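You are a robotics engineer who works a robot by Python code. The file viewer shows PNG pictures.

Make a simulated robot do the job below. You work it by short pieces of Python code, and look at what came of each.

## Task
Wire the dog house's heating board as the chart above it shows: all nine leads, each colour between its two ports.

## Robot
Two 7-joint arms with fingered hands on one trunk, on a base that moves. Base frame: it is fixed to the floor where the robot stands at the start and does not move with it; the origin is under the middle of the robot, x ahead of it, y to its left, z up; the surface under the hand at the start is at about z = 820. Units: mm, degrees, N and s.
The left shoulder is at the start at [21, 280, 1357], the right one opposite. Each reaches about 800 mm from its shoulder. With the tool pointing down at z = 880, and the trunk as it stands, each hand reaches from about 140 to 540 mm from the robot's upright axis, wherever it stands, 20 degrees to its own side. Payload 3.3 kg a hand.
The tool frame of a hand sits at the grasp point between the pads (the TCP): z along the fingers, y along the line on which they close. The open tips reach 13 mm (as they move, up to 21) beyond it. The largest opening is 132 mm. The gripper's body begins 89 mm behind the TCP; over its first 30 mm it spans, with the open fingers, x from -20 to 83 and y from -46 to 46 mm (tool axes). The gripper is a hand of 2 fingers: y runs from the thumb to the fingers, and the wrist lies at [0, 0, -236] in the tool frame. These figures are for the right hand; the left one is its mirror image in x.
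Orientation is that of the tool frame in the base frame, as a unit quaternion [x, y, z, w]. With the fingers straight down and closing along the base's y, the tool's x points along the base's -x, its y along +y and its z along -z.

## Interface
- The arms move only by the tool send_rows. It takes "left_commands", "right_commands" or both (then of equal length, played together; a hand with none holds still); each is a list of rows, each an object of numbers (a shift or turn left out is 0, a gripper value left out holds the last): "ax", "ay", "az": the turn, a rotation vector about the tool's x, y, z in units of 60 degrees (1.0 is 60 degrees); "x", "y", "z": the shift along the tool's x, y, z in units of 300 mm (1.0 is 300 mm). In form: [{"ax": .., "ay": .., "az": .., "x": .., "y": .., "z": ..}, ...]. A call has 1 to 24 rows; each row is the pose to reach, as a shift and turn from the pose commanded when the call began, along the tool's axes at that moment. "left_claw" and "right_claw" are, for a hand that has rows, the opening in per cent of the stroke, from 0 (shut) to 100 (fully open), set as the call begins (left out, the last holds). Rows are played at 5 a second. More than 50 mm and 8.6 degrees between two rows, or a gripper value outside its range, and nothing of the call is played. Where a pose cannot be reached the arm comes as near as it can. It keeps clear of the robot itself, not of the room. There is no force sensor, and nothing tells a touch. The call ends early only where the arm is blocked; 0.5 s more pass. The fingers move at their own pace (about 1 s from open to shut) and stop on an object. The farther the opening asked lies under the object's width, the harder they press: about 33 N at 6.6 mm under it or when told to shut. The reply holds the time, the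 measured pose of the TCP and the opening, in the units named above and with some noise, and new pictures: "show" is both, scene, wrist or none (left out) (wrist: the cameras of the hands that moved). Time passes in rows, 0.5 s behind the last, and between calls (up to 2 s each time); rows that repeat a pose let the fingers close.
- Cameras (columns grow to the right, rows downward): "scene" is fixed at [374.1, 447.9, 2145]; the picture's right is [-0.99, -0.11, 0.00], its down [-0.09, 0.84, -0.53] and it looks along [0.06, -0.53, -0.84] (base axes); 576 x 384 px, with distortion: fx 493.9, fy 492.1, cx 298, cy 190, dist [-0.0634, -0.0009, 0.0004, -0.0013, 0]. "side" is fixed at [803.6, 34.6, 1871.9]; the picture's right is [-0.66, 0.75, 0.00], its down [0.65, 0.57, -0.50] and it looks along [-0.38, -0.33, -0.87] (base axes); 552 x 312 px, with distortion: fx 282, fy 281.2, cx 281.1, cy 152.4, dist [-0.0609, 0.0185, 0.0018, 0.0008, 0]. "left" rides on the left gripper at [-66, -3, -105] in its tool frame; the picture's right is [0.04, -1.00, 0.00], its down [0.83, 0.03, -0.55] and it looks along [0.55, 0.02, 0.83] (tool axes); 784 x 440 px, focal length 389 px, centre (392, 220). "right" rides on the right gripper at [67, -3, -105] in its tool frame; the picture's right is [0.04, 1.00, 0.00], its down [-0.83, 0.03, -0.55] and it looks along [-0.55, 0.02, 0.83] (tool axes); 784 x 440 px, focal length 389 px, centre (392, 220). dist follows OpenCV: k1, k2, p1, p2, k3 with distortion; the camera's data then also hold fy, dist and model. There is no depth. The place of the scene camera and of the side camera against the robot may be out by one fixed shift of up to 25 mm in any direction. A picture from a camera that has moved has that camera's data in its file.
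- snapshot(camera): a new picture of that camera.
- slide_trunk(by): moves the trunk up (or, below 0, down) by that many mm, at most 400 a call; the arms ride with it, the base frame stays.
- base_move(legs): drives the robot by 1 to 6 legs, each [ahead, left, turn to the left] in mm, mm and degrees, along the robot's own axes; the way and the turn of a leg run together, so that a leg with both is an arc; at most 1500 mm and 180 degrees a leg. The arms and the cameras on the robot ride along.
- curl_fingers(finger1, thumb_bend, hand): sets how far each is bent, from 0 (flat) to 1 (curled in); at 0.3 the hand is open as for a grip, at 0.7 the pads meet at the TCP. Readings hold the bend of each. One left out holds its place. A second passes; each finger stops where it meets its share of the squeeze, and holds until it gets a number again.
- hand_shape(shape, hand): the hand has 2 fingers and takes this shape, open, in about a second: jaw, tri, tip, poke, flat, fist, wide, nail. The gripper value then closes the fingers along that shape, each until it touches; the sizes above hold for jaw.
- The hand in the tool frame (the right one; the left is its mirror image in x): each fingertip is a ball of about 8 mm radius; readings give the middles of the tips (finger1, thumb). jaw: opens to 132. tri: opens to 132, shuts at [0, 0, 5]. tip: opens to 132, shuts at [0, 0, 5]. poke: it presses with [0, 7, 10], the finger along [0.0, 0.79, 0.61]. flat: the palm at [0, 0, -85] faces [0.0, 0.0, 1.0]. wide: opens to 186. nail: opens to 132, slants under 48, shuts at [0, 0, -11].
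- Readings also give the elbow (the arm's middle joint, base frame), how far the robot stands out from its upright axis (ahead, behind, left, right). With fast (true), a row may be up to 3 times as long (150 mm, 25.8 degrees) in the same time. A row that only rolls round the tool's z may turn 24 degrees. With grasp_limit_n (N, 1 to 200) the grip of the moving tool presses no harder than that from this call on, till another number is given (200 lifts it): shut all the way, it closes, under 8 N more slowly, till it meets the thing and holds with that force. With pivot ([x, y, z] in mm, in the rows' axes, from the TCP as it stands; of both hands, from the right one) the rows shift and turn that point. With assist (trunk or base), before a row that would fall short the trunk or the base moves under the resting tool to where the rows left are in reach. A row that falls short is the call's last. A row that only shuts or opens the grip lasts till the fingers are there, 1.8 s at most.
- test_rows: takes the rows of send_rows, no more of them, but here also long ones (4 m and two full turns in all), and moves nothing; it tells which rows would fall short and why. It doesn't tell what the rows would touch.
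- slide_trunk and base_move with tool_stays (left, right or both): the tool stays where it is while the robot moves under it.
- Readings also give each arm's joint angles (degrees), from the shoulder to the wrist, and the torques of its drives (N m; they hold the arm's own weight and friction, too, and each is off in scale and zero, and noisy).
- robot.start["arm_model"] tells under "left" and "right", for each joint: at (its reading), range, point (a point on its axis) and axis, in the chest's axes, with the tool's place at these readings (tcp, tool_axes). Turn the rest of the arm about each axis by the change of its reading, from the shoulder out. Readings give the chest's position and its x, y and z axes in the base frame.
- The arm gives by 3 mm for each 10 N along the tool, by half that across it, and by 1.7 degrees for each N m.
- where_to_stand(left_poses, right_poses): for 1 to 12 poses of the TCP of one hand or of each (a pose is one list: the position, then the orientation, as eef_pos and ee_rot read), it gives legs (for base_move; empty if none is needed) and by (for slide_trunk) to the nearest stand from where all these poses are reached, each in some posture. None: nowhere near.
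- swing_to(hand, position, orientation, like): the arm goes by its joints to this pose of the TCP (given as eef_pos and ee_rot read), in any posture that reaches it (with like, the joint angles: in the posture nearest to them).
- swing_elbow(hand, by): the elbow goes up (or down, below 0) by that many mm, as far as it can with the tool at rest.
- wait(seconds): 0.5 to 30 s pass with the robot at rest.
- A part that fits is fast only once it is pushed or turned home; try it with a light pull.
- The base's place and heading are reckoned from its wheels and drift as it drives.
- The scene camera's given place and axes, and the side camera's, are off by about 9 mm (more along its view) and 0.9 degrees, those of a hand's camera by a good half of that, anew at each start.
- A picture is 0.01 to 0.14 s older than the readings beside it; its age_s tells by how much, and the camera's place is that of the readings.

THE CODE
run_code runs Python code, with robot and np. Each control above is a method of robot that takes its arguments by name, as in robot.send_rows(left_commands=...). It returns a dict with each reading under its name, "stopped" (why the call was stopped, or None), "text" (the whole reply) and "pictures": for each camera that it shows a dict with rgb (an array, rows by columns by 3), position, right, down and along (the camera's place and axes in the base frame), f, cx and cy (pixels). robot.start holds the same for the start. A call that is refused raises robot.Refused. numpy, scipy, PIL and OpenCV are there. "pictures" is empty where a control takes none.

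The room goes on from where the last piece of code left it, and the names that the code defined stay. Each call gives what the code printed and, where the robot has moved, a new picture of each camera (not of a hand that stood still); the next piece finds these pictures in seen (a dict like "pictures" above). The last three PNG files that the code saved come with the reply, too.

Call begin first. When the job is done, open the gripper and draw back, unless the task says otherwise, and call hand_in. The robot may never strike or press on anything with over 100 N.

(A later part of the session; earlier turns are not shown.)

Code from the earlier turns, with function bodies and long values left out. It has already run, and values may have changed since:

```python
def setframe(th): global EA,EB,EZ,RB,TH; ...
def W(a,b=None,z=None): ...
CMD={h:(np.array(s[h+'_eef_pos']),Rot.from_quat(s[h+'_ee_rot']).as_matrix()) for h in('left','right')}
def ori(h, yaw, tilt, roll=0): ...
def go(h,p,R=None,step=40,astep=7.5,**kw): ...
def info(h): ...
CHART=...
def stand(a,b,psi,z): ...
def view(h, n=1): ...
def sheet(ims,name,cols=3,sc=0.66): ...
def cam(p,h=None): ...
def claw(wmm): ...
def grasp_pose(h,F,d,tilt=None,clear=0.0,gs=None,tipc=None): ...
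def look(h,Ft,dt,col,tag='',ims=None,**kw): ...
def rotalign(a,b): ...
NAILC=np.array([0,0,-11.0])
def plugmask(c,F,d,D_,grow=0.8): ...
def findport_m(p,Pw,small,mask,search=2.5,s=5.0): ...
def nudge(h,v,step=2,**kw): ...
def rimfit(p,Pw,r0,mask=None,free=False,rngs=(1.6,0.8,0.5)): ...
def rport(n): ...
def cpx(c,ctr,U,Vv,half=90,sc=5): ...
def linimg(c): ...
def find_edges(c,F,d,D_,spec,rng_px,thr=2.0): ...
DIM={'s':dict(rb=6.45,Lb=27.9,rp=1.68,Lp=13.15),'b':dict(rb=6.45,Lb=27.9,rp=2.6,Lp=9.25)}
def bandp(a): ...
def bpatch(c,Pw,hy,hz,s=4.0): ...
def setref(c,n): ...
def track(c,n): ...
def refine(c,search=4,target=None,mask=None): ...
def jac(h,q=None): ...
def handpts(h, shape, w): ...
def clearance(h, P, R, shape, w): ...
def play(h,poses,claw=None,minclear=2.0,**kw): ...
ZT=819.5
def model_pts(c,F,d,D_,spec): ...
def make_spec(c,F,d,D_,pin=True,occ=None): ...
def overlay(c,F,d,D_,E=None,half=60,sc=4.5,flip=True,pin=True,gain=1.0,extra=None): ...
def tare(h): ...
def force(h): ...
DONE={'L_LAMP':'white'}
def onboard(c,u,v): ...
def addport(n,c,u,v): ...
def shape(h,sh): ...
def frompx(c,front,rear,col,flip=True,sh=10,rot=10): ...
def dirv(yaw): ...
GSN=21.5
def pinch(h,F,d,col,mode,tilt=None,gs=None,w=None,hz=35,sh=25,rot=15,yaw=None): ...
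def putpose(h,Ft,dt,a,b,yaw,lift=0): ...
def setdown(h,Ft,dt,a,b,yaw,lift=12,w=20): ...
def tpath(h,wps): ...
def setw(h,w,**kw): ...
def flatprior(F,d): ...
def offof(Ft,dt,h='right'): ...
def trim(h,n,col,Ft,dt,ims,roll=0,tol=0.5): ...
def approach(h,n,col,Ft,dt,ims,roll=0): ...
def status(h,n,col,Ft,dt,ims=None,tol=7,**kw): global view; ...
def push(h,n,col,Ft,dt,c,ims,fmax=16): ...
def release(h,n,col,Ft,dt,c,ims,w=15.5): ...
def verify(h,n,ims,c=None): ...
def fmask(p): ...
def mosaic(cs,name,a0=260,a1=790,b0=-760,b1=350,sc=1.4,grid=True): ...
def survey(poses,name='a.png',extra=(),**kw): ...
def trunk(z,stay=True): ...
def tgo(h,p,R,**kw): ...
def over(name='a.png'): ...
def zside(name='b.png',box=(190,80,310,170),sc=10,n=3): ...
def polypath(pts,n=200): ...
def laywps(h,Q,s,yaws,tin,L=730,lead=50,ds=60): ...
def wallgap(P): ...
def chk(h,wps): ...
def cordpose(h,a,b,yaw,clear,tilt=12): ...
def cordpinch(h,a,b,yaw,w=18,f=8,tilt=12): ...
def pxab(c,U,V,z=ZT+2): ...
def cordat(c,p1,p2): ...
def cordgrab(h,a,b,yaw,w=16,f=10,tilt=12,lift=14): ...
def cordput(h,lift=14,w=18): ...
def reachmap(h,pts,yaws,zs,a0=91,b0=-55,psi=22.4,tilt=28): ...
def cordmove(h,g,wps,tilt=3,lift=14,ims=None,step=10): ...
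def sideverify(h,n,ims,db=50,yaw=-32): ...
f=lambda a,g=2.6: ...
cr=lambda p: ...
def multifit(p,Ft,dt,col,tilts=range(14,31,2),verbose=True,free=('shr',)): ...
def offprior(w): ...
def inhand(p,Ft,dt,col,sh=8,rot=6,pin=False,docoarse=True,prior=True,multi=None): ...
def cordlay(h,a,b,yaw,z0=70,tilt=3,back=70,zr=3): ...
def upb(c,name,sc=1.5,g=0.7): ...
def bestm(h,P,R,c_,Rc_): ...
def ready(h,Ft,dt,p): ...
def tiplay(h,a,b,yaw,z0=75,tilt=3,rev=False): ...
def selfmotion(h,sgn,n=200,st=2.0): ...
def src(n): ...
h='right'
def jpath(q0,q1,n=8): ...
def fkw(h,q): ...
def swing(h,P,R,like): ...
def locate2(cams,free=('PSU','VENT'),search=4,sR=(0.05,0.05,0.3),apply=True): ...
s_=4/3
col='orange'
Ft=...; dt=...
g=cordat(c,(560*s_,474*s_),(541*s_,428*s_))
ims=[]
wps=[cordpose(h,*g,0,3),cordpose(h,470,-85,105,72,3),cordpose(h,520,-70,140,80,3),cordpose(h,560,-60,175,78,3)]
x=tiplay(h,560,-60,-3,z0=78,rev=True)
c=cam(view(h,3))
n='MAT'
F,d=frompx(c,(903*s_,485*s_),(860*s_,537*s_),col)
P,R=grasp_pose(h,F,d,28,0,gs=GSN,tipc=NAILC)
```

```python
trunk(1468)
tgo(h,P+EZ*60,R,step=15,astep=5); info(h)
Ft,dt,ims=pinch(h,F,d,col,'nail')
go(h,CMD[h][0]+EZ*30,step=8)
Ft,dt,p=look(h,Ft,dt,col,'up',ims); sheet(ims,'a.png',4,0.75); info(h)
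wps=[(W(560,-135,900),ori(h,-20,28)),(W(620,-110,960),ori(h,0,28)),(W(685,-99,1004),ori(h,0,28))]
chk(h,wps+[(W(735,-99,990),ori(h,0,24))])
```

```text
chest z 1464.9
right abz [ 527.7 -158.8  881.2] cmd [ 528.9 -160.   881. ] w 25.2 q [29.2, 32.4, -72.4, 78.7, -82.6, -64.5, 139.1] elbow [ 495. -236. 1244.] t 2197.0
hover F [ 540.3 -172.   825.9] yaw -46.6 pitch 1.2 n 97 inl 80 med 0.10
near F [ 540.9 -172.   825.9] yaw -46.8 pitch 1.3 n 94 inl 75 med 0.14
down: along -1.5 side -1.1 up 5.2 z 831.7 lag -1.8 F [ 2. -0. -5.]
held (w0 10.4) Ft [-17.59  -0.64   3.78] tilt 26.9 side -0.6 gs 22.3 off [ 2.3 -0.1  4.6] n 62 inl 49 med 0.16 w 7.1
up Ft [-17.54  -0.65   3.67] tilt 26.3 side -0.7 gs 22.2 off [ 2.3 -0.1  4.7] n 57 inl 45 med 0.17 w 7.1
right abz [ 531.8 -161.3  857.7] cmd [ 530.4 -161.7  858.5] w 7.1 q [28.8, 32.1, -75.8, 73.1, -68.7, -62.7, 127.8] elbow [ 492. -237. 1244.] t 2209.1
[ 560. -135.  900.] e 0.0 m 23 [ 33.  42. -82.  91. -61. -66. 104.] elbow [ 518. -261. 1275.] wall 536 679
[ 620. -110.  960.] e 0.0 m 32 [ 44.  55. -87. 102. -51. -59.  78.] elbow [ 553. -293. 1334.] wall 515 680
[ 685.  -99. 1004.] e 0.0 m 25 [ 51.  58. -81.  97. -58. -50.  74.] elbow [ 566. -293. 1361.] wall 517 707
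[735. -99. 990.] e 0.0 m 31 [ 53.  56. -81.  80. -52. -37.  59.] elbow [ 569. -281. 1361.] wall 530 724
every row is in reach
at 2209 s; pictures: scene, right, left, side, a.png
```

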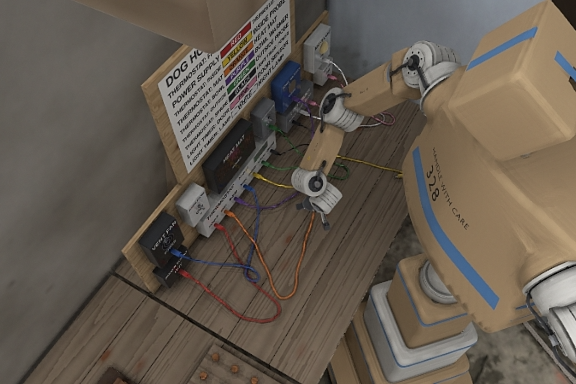

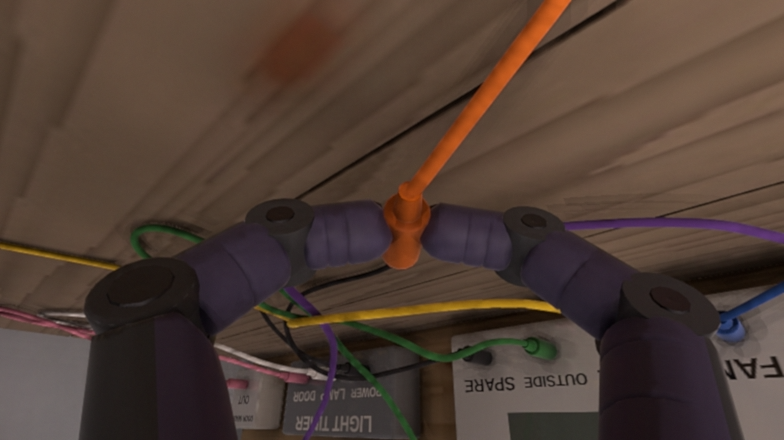

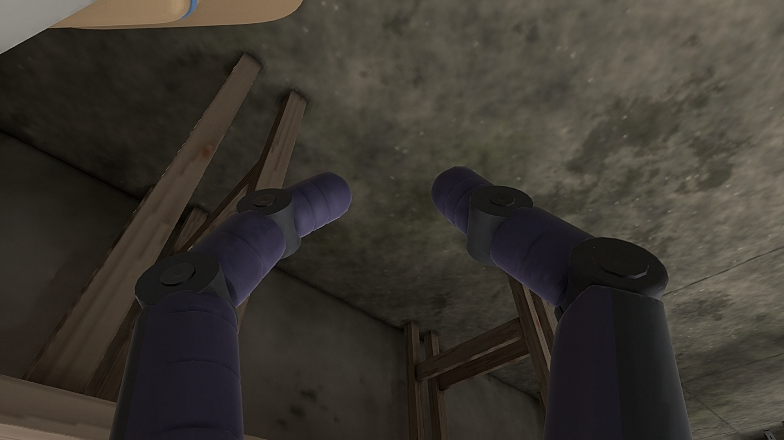

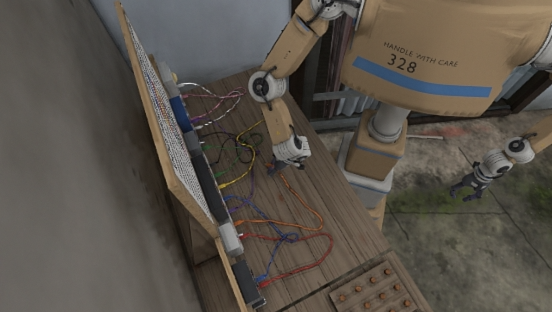

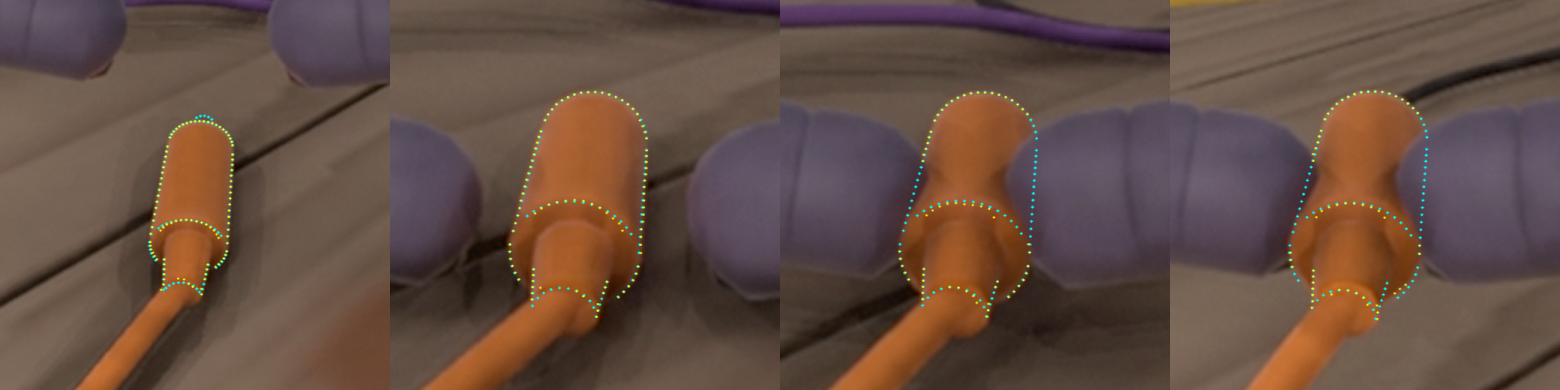

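```python
for P,R in wps: go(h,P,R,step=9,astep=3)
ims=[]; Ft,dt,p=look(h,Ft,dt,col,'at board',ims); rd=ready(h,Ft,dt,p); print('ready',rd)
if rd: Ft,dt,c,e=approach(h,n,col,Ft,dt,ims)
sheet(ims,'a.png',3,1)
```

```text
at board Ft [-17.59  -0.76   3.54] tilt 26.3 side -0.8 gs 22.2 off [ 2.3 -0.2  4.6] n 59 inl 43 med 0.15 w 7.0
ready True
 TIP [-26.3   1.5   0.8] y/p -0.3 0.3 | tilt 25.9 gs 22.4 off 5.6 fit 48/64 w 5.8 | 1 (0.97, 48, 0) res 1.2 lag [ 0.6 -1.7 -1. ] F [-0. -1.  1.]
 TIP [-20.5   0.3  -0.7] y/p 0.4 -0.1 | tilt 26.0 gs 22.4 off 5.5 fit 50/63 w 5.8 | 1 (0.96, 48, 0) res 0.2 lag [ 0.1 -1.8 -0.3] F [ 1. -0. -2.]
 TIP [-8.5 -0.  -0.5] y/p -0.3 0.4 | tilt 25.5 gs 22.3 off 5.6 fit 48/65 w 5.8 | 0 (0.96, 22, 3) res 0.3 lag [ 0.5 -1.9  0.3] F [ 1. -0. -1.]
 TIP [-3.8 -0.8 -0.7] y/p -0.3 0.4 | tilt 25.6 gs 22.3 off 5.6 fit 45/61 w 5.8 | 0 (0.96, 18, 3) res 1.4 lag [ 0.8 -1.1  0.8] F [ 0. -0. -0.]
 TIP [-2.8  0.  -0.3] y/p -0.2 0.4 | tilt 25.6 gs 22.3 off 5.6 fit 44/60 w 5.8 | 0 (None, None, 3) res 1.8 lag [ 0.8 -1.5  0.6] F [ 1. -0. -1.]
at 2224 s; pictures: scene, right, side, a.png
```

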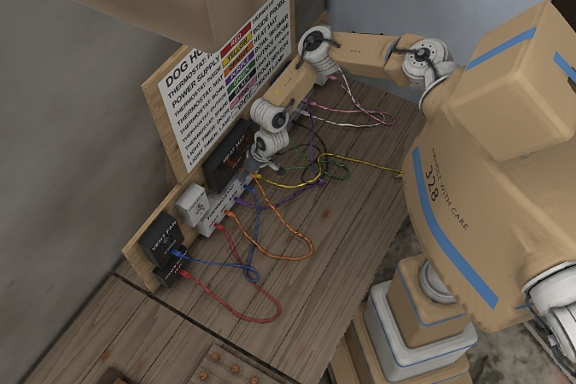

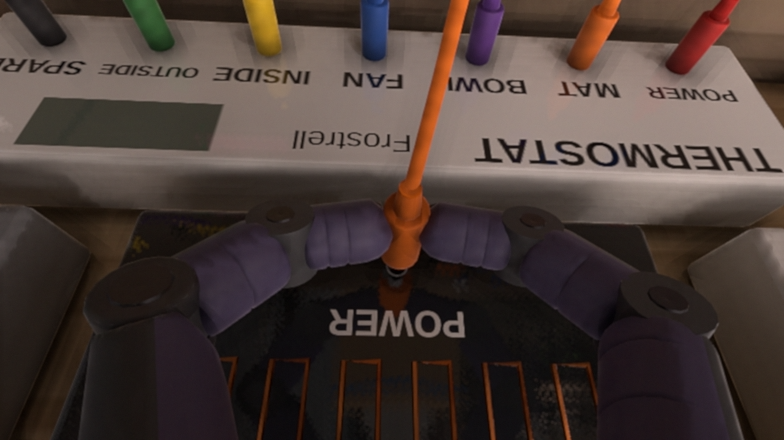

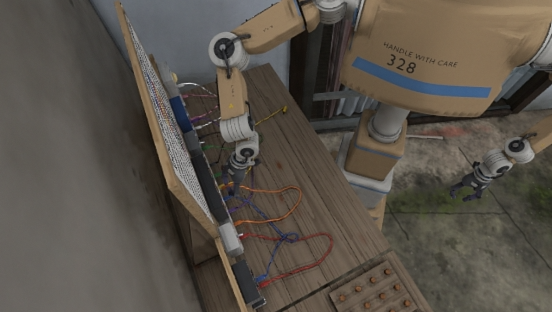

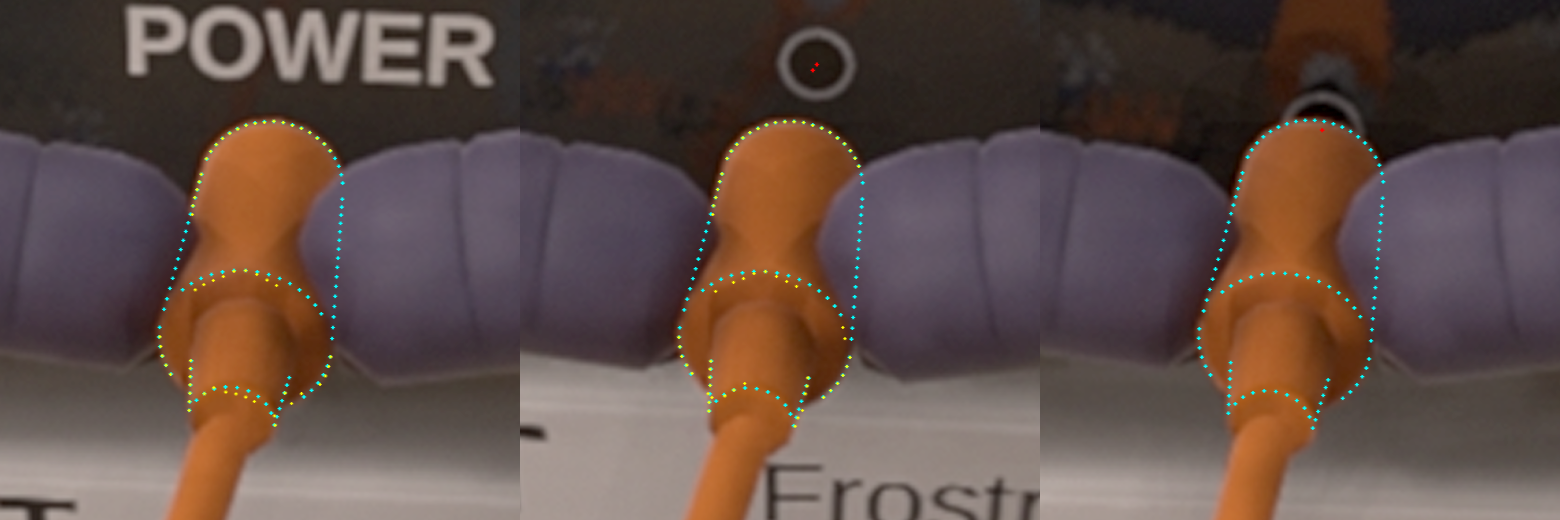

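```python
ims=[]
Ft,dt,c,e,ok=push(h,n,col,Ft,dt,c,ims); sheet(ims,'a.png',3,1)
```

```text
depth/force -1.4/1 -0.0/1 1.0/3 2.0/2 2.8/4 3.8/5 4.8/6 5.3/9 5.9/9 6.7/12 10.7/10 10.4/11 10.4/14 10.6/15 10.8/20
TIP [10.8  0.1 -0. ] y/p 0.1 2.3 | tilt 23.5 gs 21.5 off 5.9 fit 52/60 w 5.7 | 0 (None, None, 3) res 1.3 lag [10.1 -1.5  1.2] F [20.  2.  0.]
seated 10.8 of 9.25
at 2238 s; pictures: scene, right, side, a.png
```

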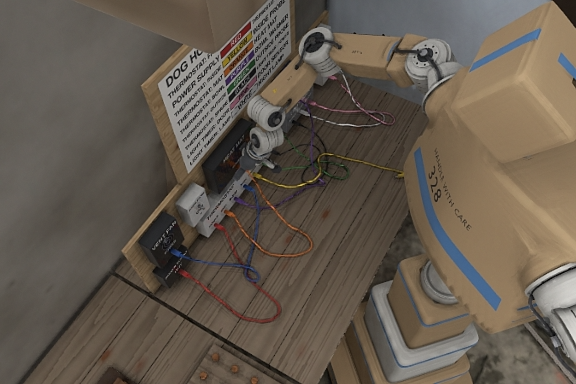

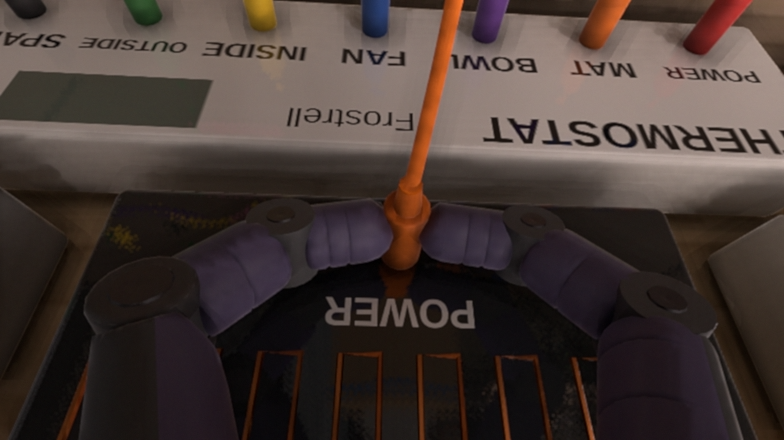

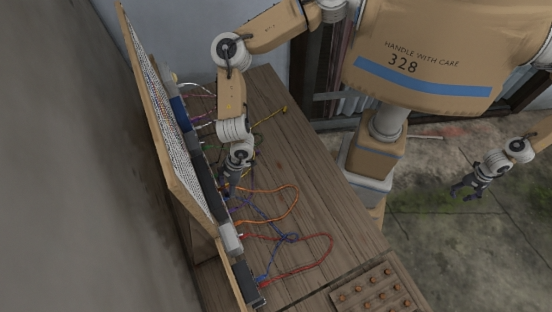

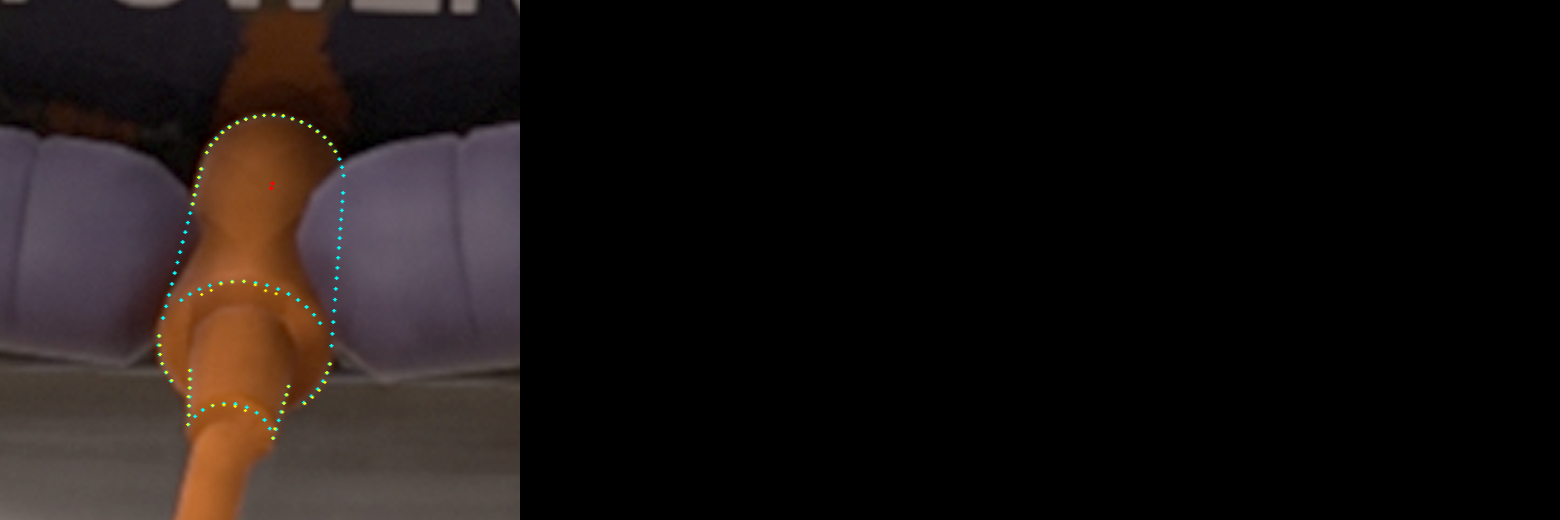

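```python
ims=[]
release(h,n,col,Ft,dt,c,ims,up2=(-18,0,12)); sideverify(h,n,ims,db=-45,yaw=30); sheet(ims,'a.png',3,1); print(len(DONE))
go(h,CMD[h][0]+W(-70,0,10)); over('b.png'); info(h)
```

```text
pull TIP [11.3  0.2 -0.2] y/p 0.1 2.1 | tilt 24.0 gs 21.8 off 6.3 fit 54/66 w 4.6 | 0 (None, None, 3) res 1.3 lag [-0.9 -1.7  0.8] F [ 3.  1. -0.]
MAT orange gap to face 1.63 fit 72 85 ports 0
17
right abz [ 615.2 -144.  1026.2] cmd [ 618.  -144.2 1028.1] w 20.1 q [50.0, 79.6, -94.1, 121.8, -31.0, -44.4, 35.1] elbow [ 548. -389. 1418.] t 2252.9
at 2253 s; pictures: scene, right, side, a.png, b.png
```

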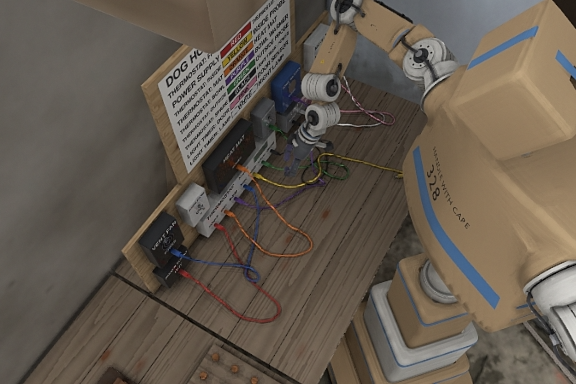

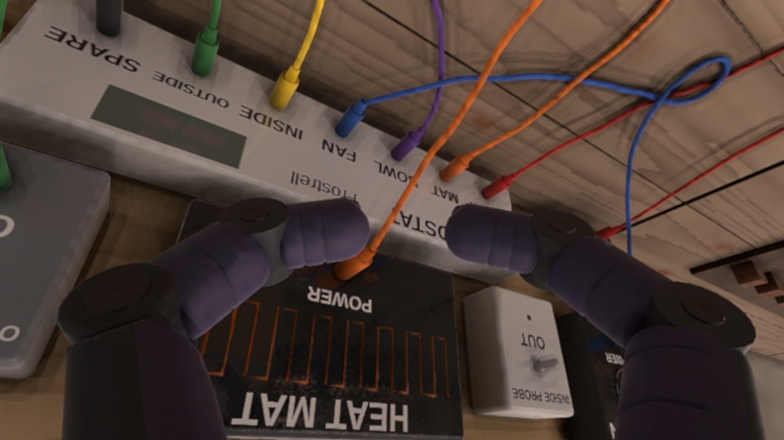

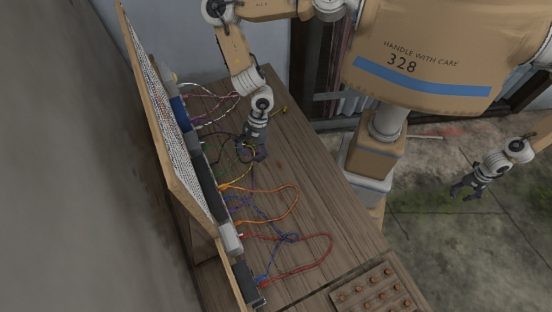

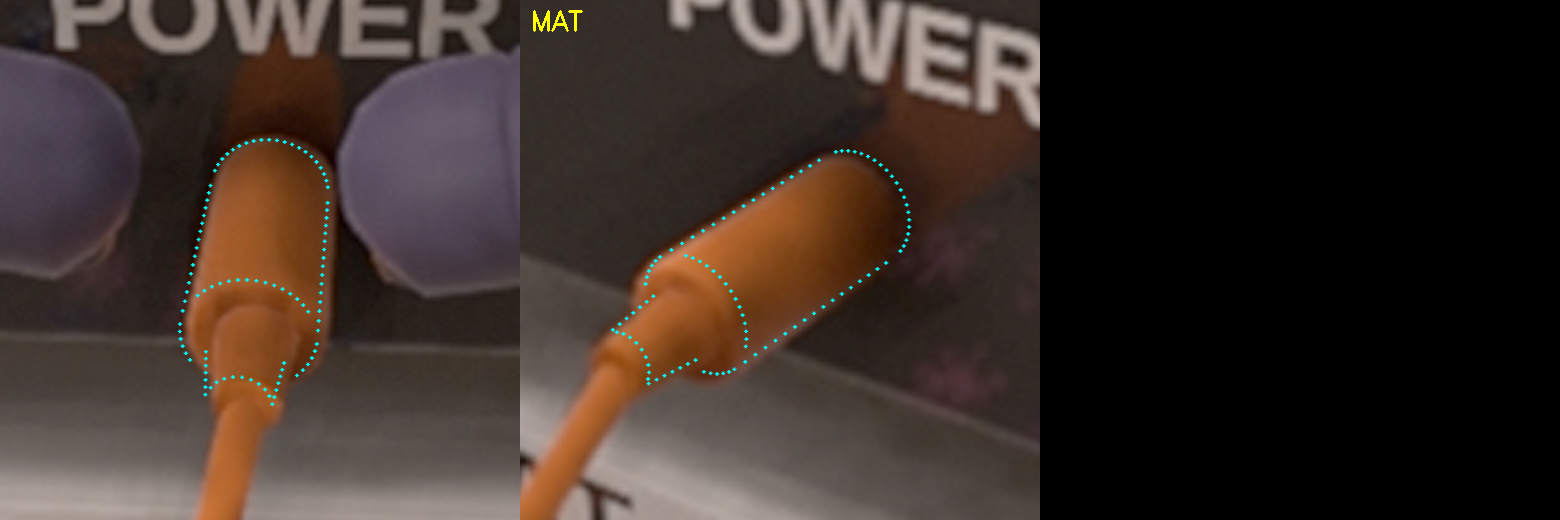

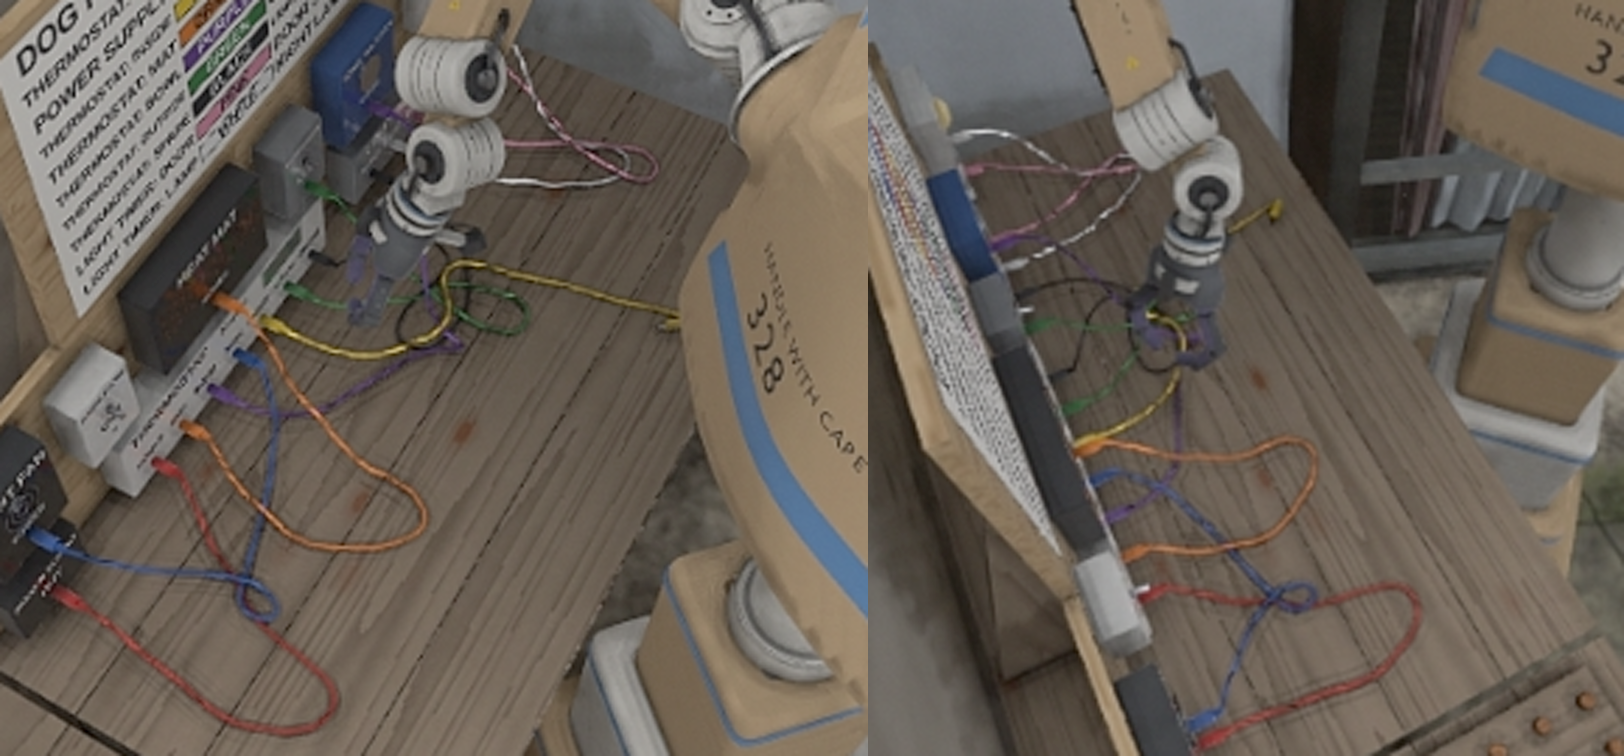

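```python
wps=[(W(520,-230,960),ori(h,70,10)),(W(430,-340,920),ori(h,130,3)),(W(385,-385,890),ori(h,190,3)),cordpose(h,365,-388,195,0,3),cordpose(h,400,-330,170,80,3),cordpose(h,420,-200,120,80,3),cordpose(h,420,-70,85,78,3)]
chk(h,wps)
```

```text
[ 520. -230.  960.] e 0.0 m 28 [ 33.  83. -96. 116. -20. -26. -13.] elbow [ 528. -411. 1418.] wall 393 526
[ 430. -340.  920.] e 0.0 m 32 [  9.  82. -97. 112.  -2. -26. -83.] elbow [ 510. -428. 1405.] wall 373 431
[ 385. -385.  890.] e 0.0 m 25 [  -2.   76.  -97.  105.    7.  -27. -147.] elbow [ 493. -432. 1373.] wall 365 388
[ 364. -388.  819.] e 0.0 m 22 [  -3.   61.  -98.   86.    9.  -23. -149.] elbow [ 466. -413. 1308.] wall 376 381
[ 399. -330.  899.] e 0.0 m 33 [   2.   76.  -90.  110.   -4.  -32. -122.] elbow [ 501. -424. 1373.] wall 374 441
[ 420. -200.  899.] e 0.0 m 32 [ 10.  63. -73. 112. -34. -42. -57.] elbow [ 503. -380. 1317.] wall 417 562
[420. -69. 897.] e 0.0 m 22 [ 20.  40. -64. 100. -62. -50.  -7.] elbow [ 488. -281. 1250.] wall 509 685
every row is in reach
at 2253 s; pictures: scene, side
```

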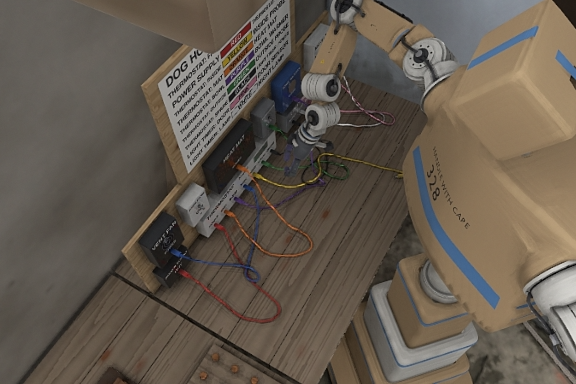

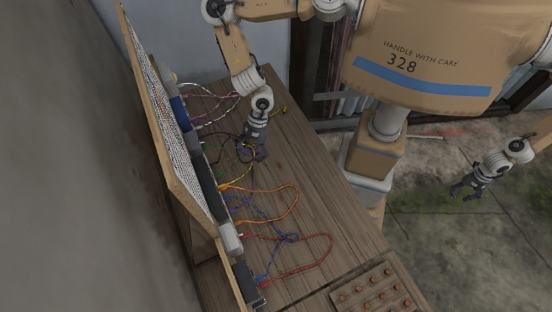

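```python
for P,R in wps[:3]: tgo(h,P,R,step=25,astep=7)
c=cam(view(h,3)); upb(c,'a.png',1.5,0.85); info(h)
```

```text
right abz [ 383.9 -383.9  889.3] cmd [ 385. -385.  890.] w 20.1 q [17.8, 74.6, -122.4, 106.1, 13.0, -28.1, -142.7] elbow [ 507. -420. 1365.] t 2260.5
at 2261 s; pictures: scene, right, side, a.png
```

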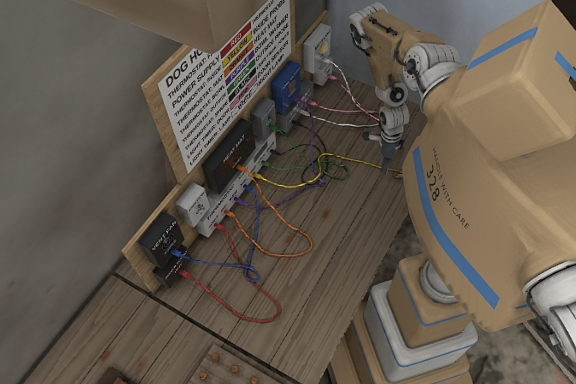

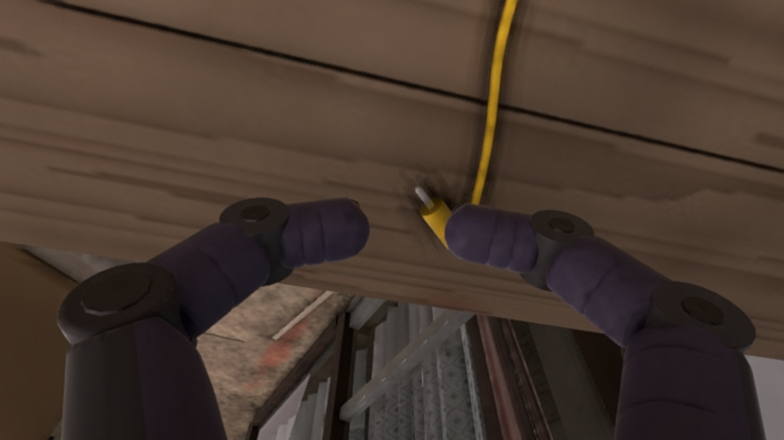

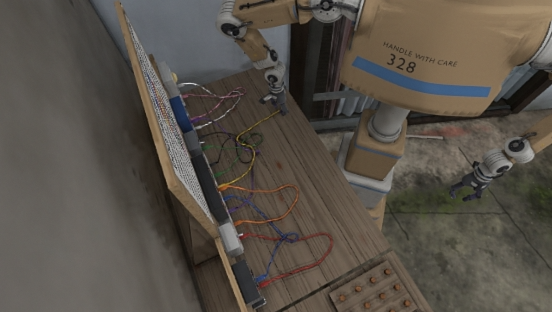

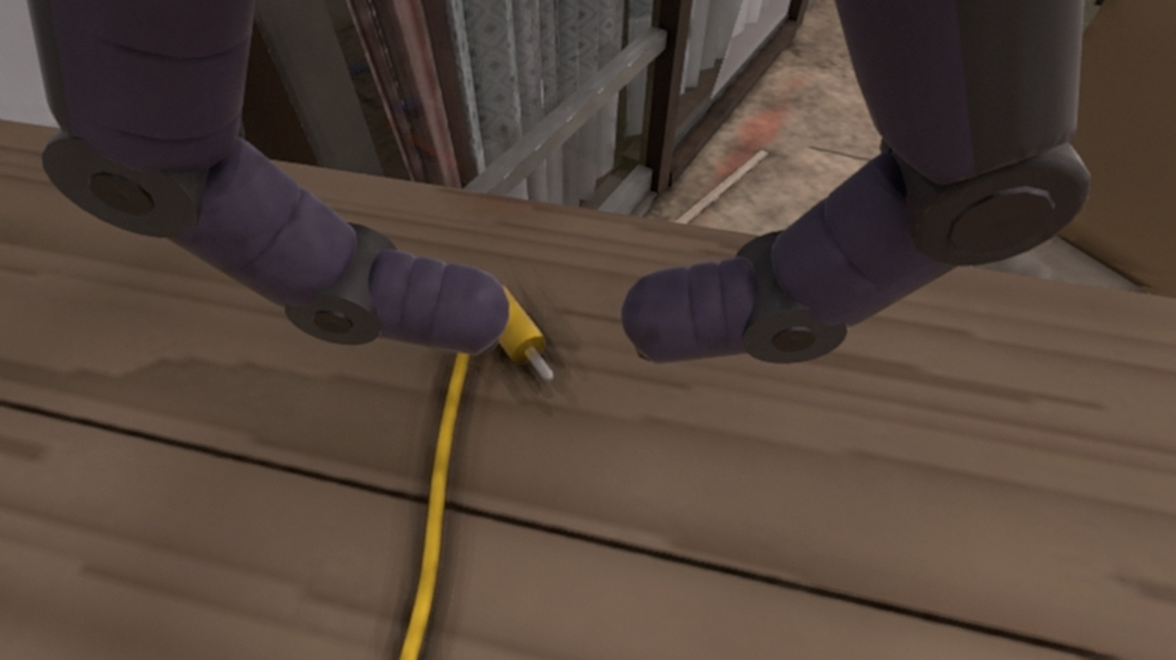

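```python
print('hinge~',pxab(c,482*s_,268*s_).round(0),'tip',pxab(c,549*s_,377*s_,ZT+6).round(0),'front',pxab(c,530*s_,350*s_,ZT+6).round(0))
for p_ in [(461,360),(450,410),(442,455),(436,510)]: print(p_,pxab(c,p_[0]*s_,p_[1]*s_).round(0))
print(DIM)
```

```text
hinge~ [ 311. -436.] tip [ 356. -398.] front [ 347. -407.]
(461, 360) [ 353. -430.]
(450, 410) [ 372. -426.]
(442, 455) [ 387. -423.]
(436, 510) [ 403. -419.]
{'s': {'rb': 6.45, 'Lb': 27.9, 'rp': 1.68, 'Lp': 13.15, 'rf': 6.45, 'Lf': 27.2, 'r1': 3.88, 'r2': 2.88, 'Le': 37.8}, 'b': {'rb': 6.45, 'Lb': 27.9, 'rp': 2.6, 'Lp': 9.25, 'rf': 6.45, 'Lf': 27.2, 'r1': 3.88, 'r2': 2.88, 'Le': 37.8}}
at 2261 s; pictures: none, as the robot has not moved
```

```python
ims=[]
c=cordgrab(h,374,-425.5,191.5,tilt=3); ims.append(c['rgb'][::-1,::-1])
go(h,*cordpose(h,385,-422,191,60,3),step=7); go(h,*cordpose(h,392,-415,188,100,3),step=8); ims.append(view(h,3)['rgb'][::-1,::-1])
go(h,*cordpose(h,385,-330,165,100,3),step=10,astep=4); go(h,*cordpose(h,385,-220,125,100,3),step=10,astep=4); ims.append(view(h,2)['rgb'][::-1,::-1])
sheet(ims,'b.png',2,0.8); over('a.png'); info(h)
```

```text
F [-0. -0. -2.]
right abz [ 383.9 -217.4  918.4] cmd [ 384.7 -219.5  918.8] w 0.1 q [28.8, 64.8, -105.7, 120.9, -20.4, -48.7, -56.3] elbow [ 533. -369. 1335.] t 2278.0
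at 2278 s; pictures: scene, right, side, b.png, a.png
```

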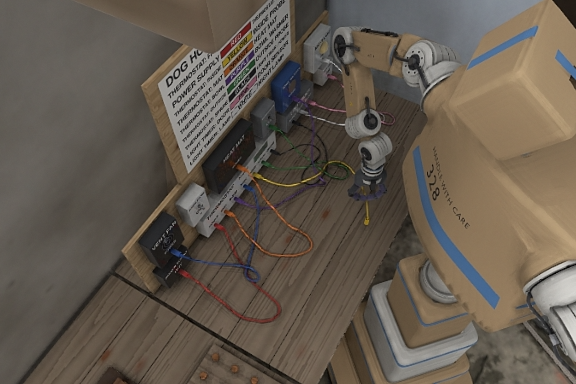

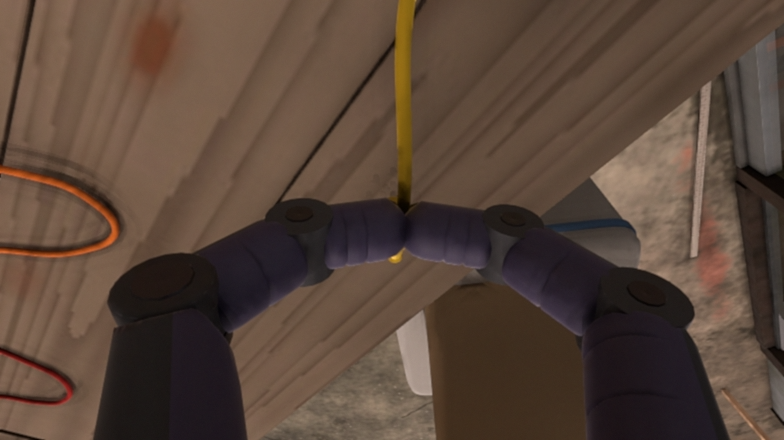

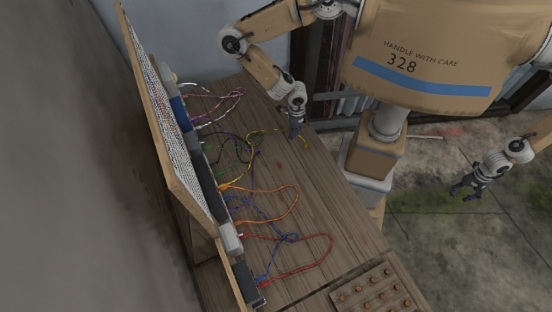

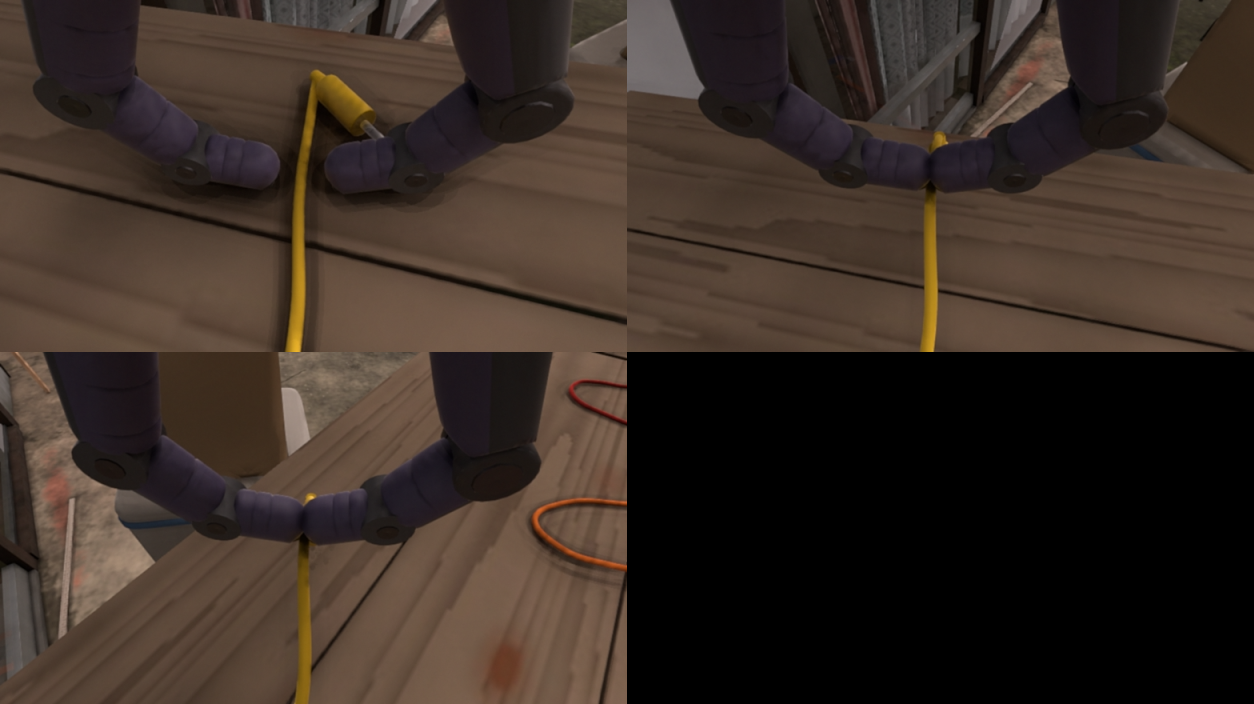

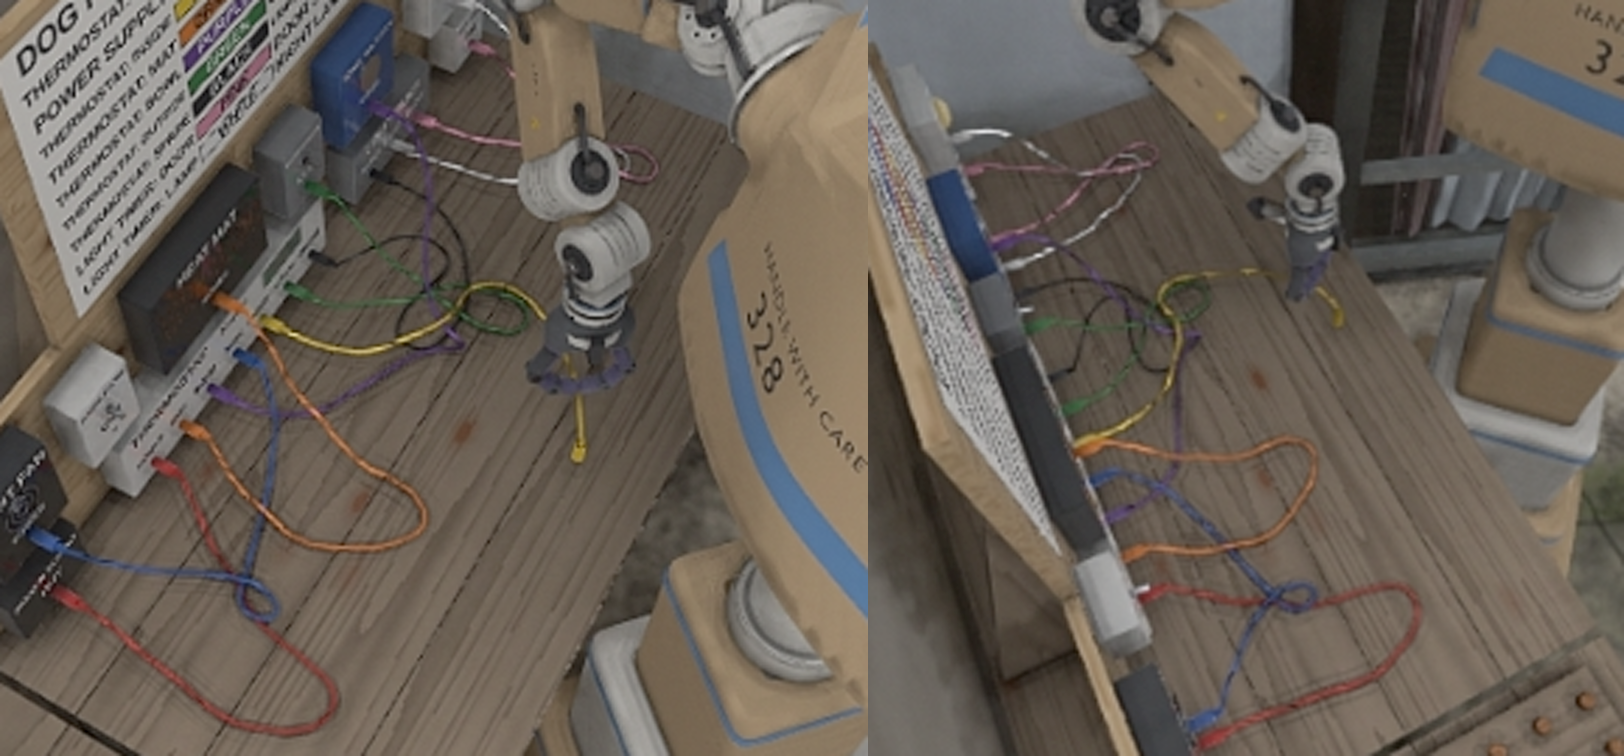

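```python
go(h,*cordpose(h,410,-85,100,95,3),step=10,astep=4); ims=[view(h,4)['rgb'][::-1,::-1]]
x=tiplay(h,410,-85,98,z0=92); ims.append(view(h,1)['rgb'][::-1,::-1])
go(h,*cordpose(h,x[0],x[1],98,3,3),step=4); play(h,[CMD[h]]*4,claw=claw(26)); go(h,CMD[h][0]+EZ*60,step=10)
tgo(h,W(405,-120,900),ori(h,98,12)); c=cam(view(h,3)); upb(c,'a.png',1.5,0.85); sheet(ims,'b.png',2,0.8); info(h)
```

```text
right abz [ 405.3 -121.   900.8] cmd [ 405. -120.  900.] w 24.8 q [30.2, 56.6, -98.1, 112.5, -20.5, -42.8, -30.5] elbow [ 531. -331. 1309.] t 2296.3
at 2296 s; pictures: scene, right, side, a.png, b.png
```

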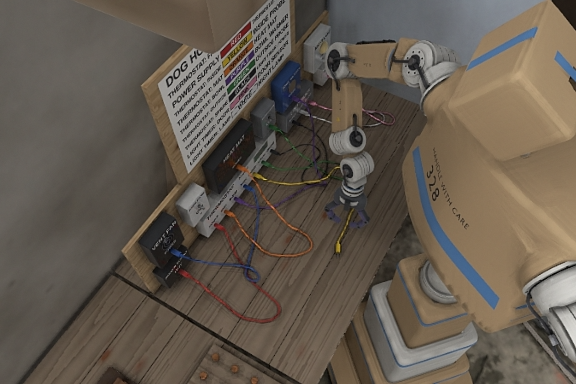

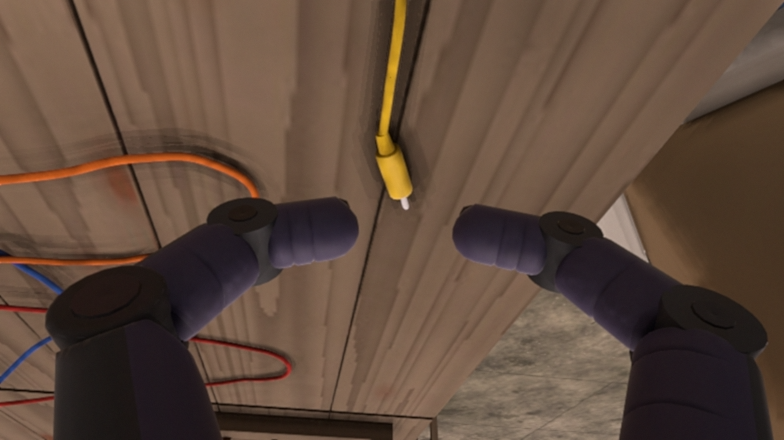

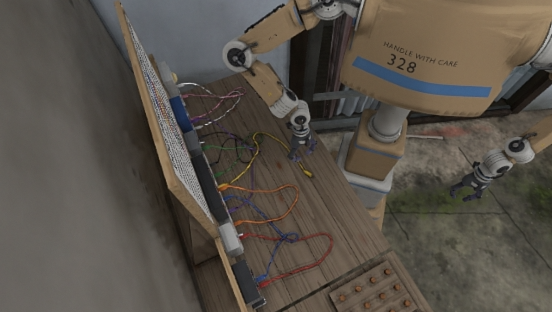

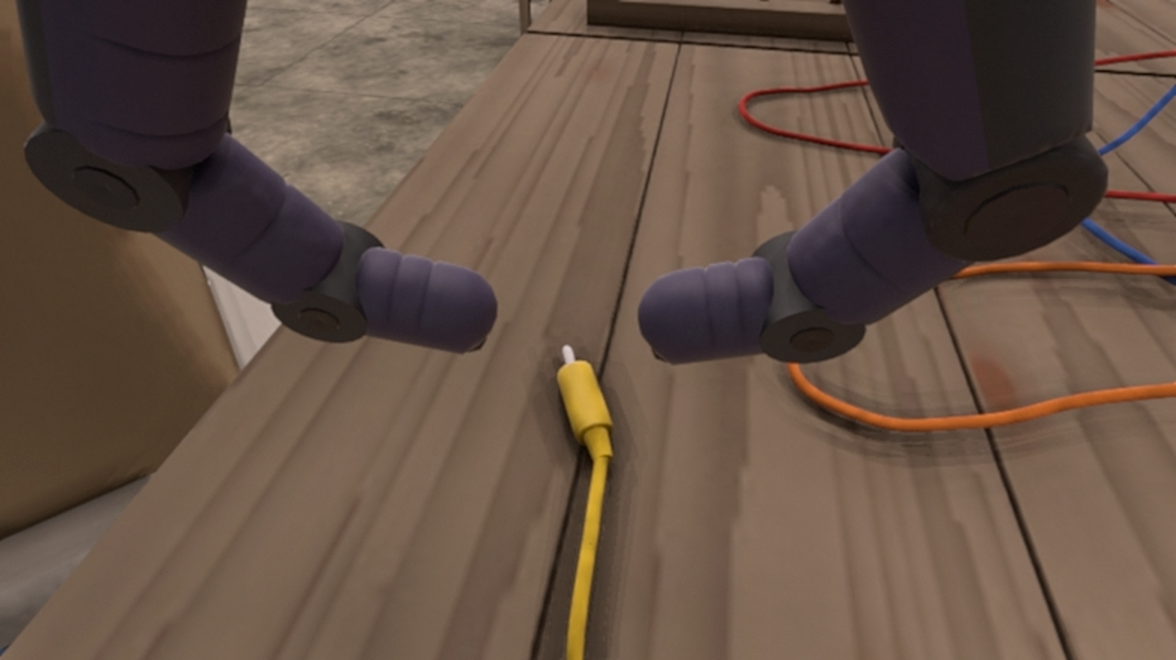

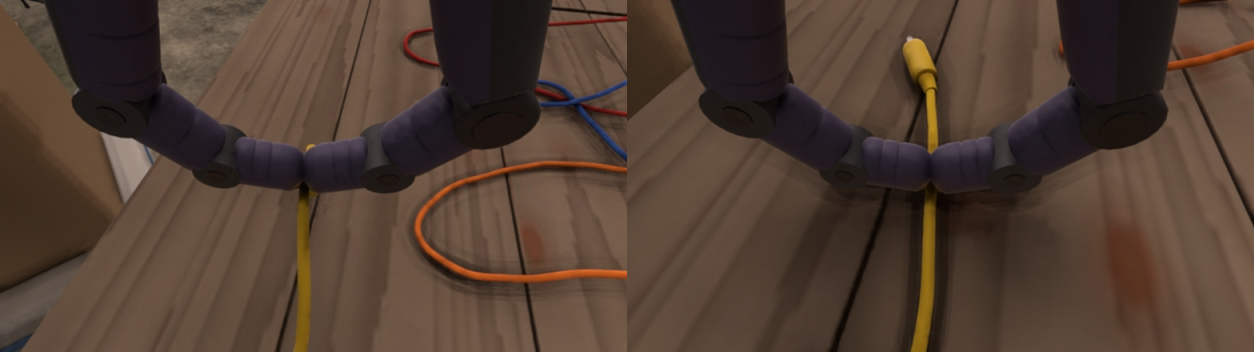

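```python
col='yellow'; n='INPROBE'; assert n in CHART[col]
F,d=frompx(c,(575*s_,372*s_),(592*s_,432*s_),col)
P,R=grasp_pose(h,F,d,28,0,gs=GSN,tipc=NAILC)
wps=[(W(420,-45,905),ori(h,100,28)),(W(510,25,965),ori(h,60,28)),(W(610,75,1000),ori(h,20,28)),(W(685,87,1004),ori(h,0,28))]
chk(h,[(P+EZ*35,R),(P,R)]+wps+[(W(735,87,990),ori(h,0,24))])
Ft,dt,ims=pinch(h,F,d,col,'nail')
go(h,CMD[h][0]+EZ*30,step=8)
Ft,dt,p=look(h,Ft,dt,col,'up',ims); sheet(ims,'a.png',4,0.75); info(h)
```

```text
yellow F [393.1 -63.6 826. ] yaw 115.5 pitch 0.5 n 91 inl 86 med 0.15
[400. -78. 856.] e 0.0 m 51 [ 24.  52. -96.  91.  -7. -12. -59.] elbow [ 508. -323. 1284.] wall 474 599
[400. -78. 821.] e 0.0 m 52 [ 22.  46. -95.  80.  -6.  -7. -61.] elbow [ 493. -309. 1262.] wall 484 599
[420. -45. 905.] e 0.0 m 39 [ 22.  56. -86. 104.  -9. -25. -46.] elbow [ 511. -339. 1296.] wall 459 620
[510.  25. 965.] e 0.0 m 35 [ 26.  49. -70. 109. -25. -51.  -4.] elbow [ 517. -304. 1285.] wall 495 704
[ 610.   75. 1000.] e 0.0 m 24 [ 32.  28. -44.  87. -60. -71.  34.] elbow [ 498. -202. 1255.] wall 589 822
[ 685.   87. 1004.] e 0.0 m 34 [ 43.  21. -42.  62. -49. -72.  32.] elbow [ 505. -146. 1278.] wall 644 887
[735.  87. 990.] e 0.0 m 35 [ 52.  18. -45.  38. -41. -57.  19.] elbow [ 516. -114. 1310.] wall 678 904
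every row is in reach
hover F [394.9 -61.7 825.9] yaw 115.6 pitch 0.6 n 102 inl 96 med 0.10
near F [393.9 -61.8 826.2] yaw 115.7 pitch 0.5 n 100 inl 87 med 0.14
down: along 0.3 side 0.0 up 3.1 z 828.8 lag -1.1 F [ 0. -1. -2.]
held (w0 10.1) Ft [-17.81  -0.4    3.33] tilt 28.5 side -0.5 gs 22.4 off [1.9 0.1 3.5] n 64 inl 51 med 0.11 w 7.3
up Ft [-17.96  -0.41   3.39] tilt 28.3 side -0.5 gs 22.6 off [1.9 0.1 3.6] n 67 inl 55 med 0.13 w 7.3
right abz [402.3 -79.1 857.5] cmd [402.1 -80.1 857.4] w 7.3 q [28.4, 51.5, -102.0, 92.3, -4.6, -13.2, -56.3] elbow [ 520. -323. 1288.] t 2308.5
at 2309 s; pictures: scene, right, side, a.png
```

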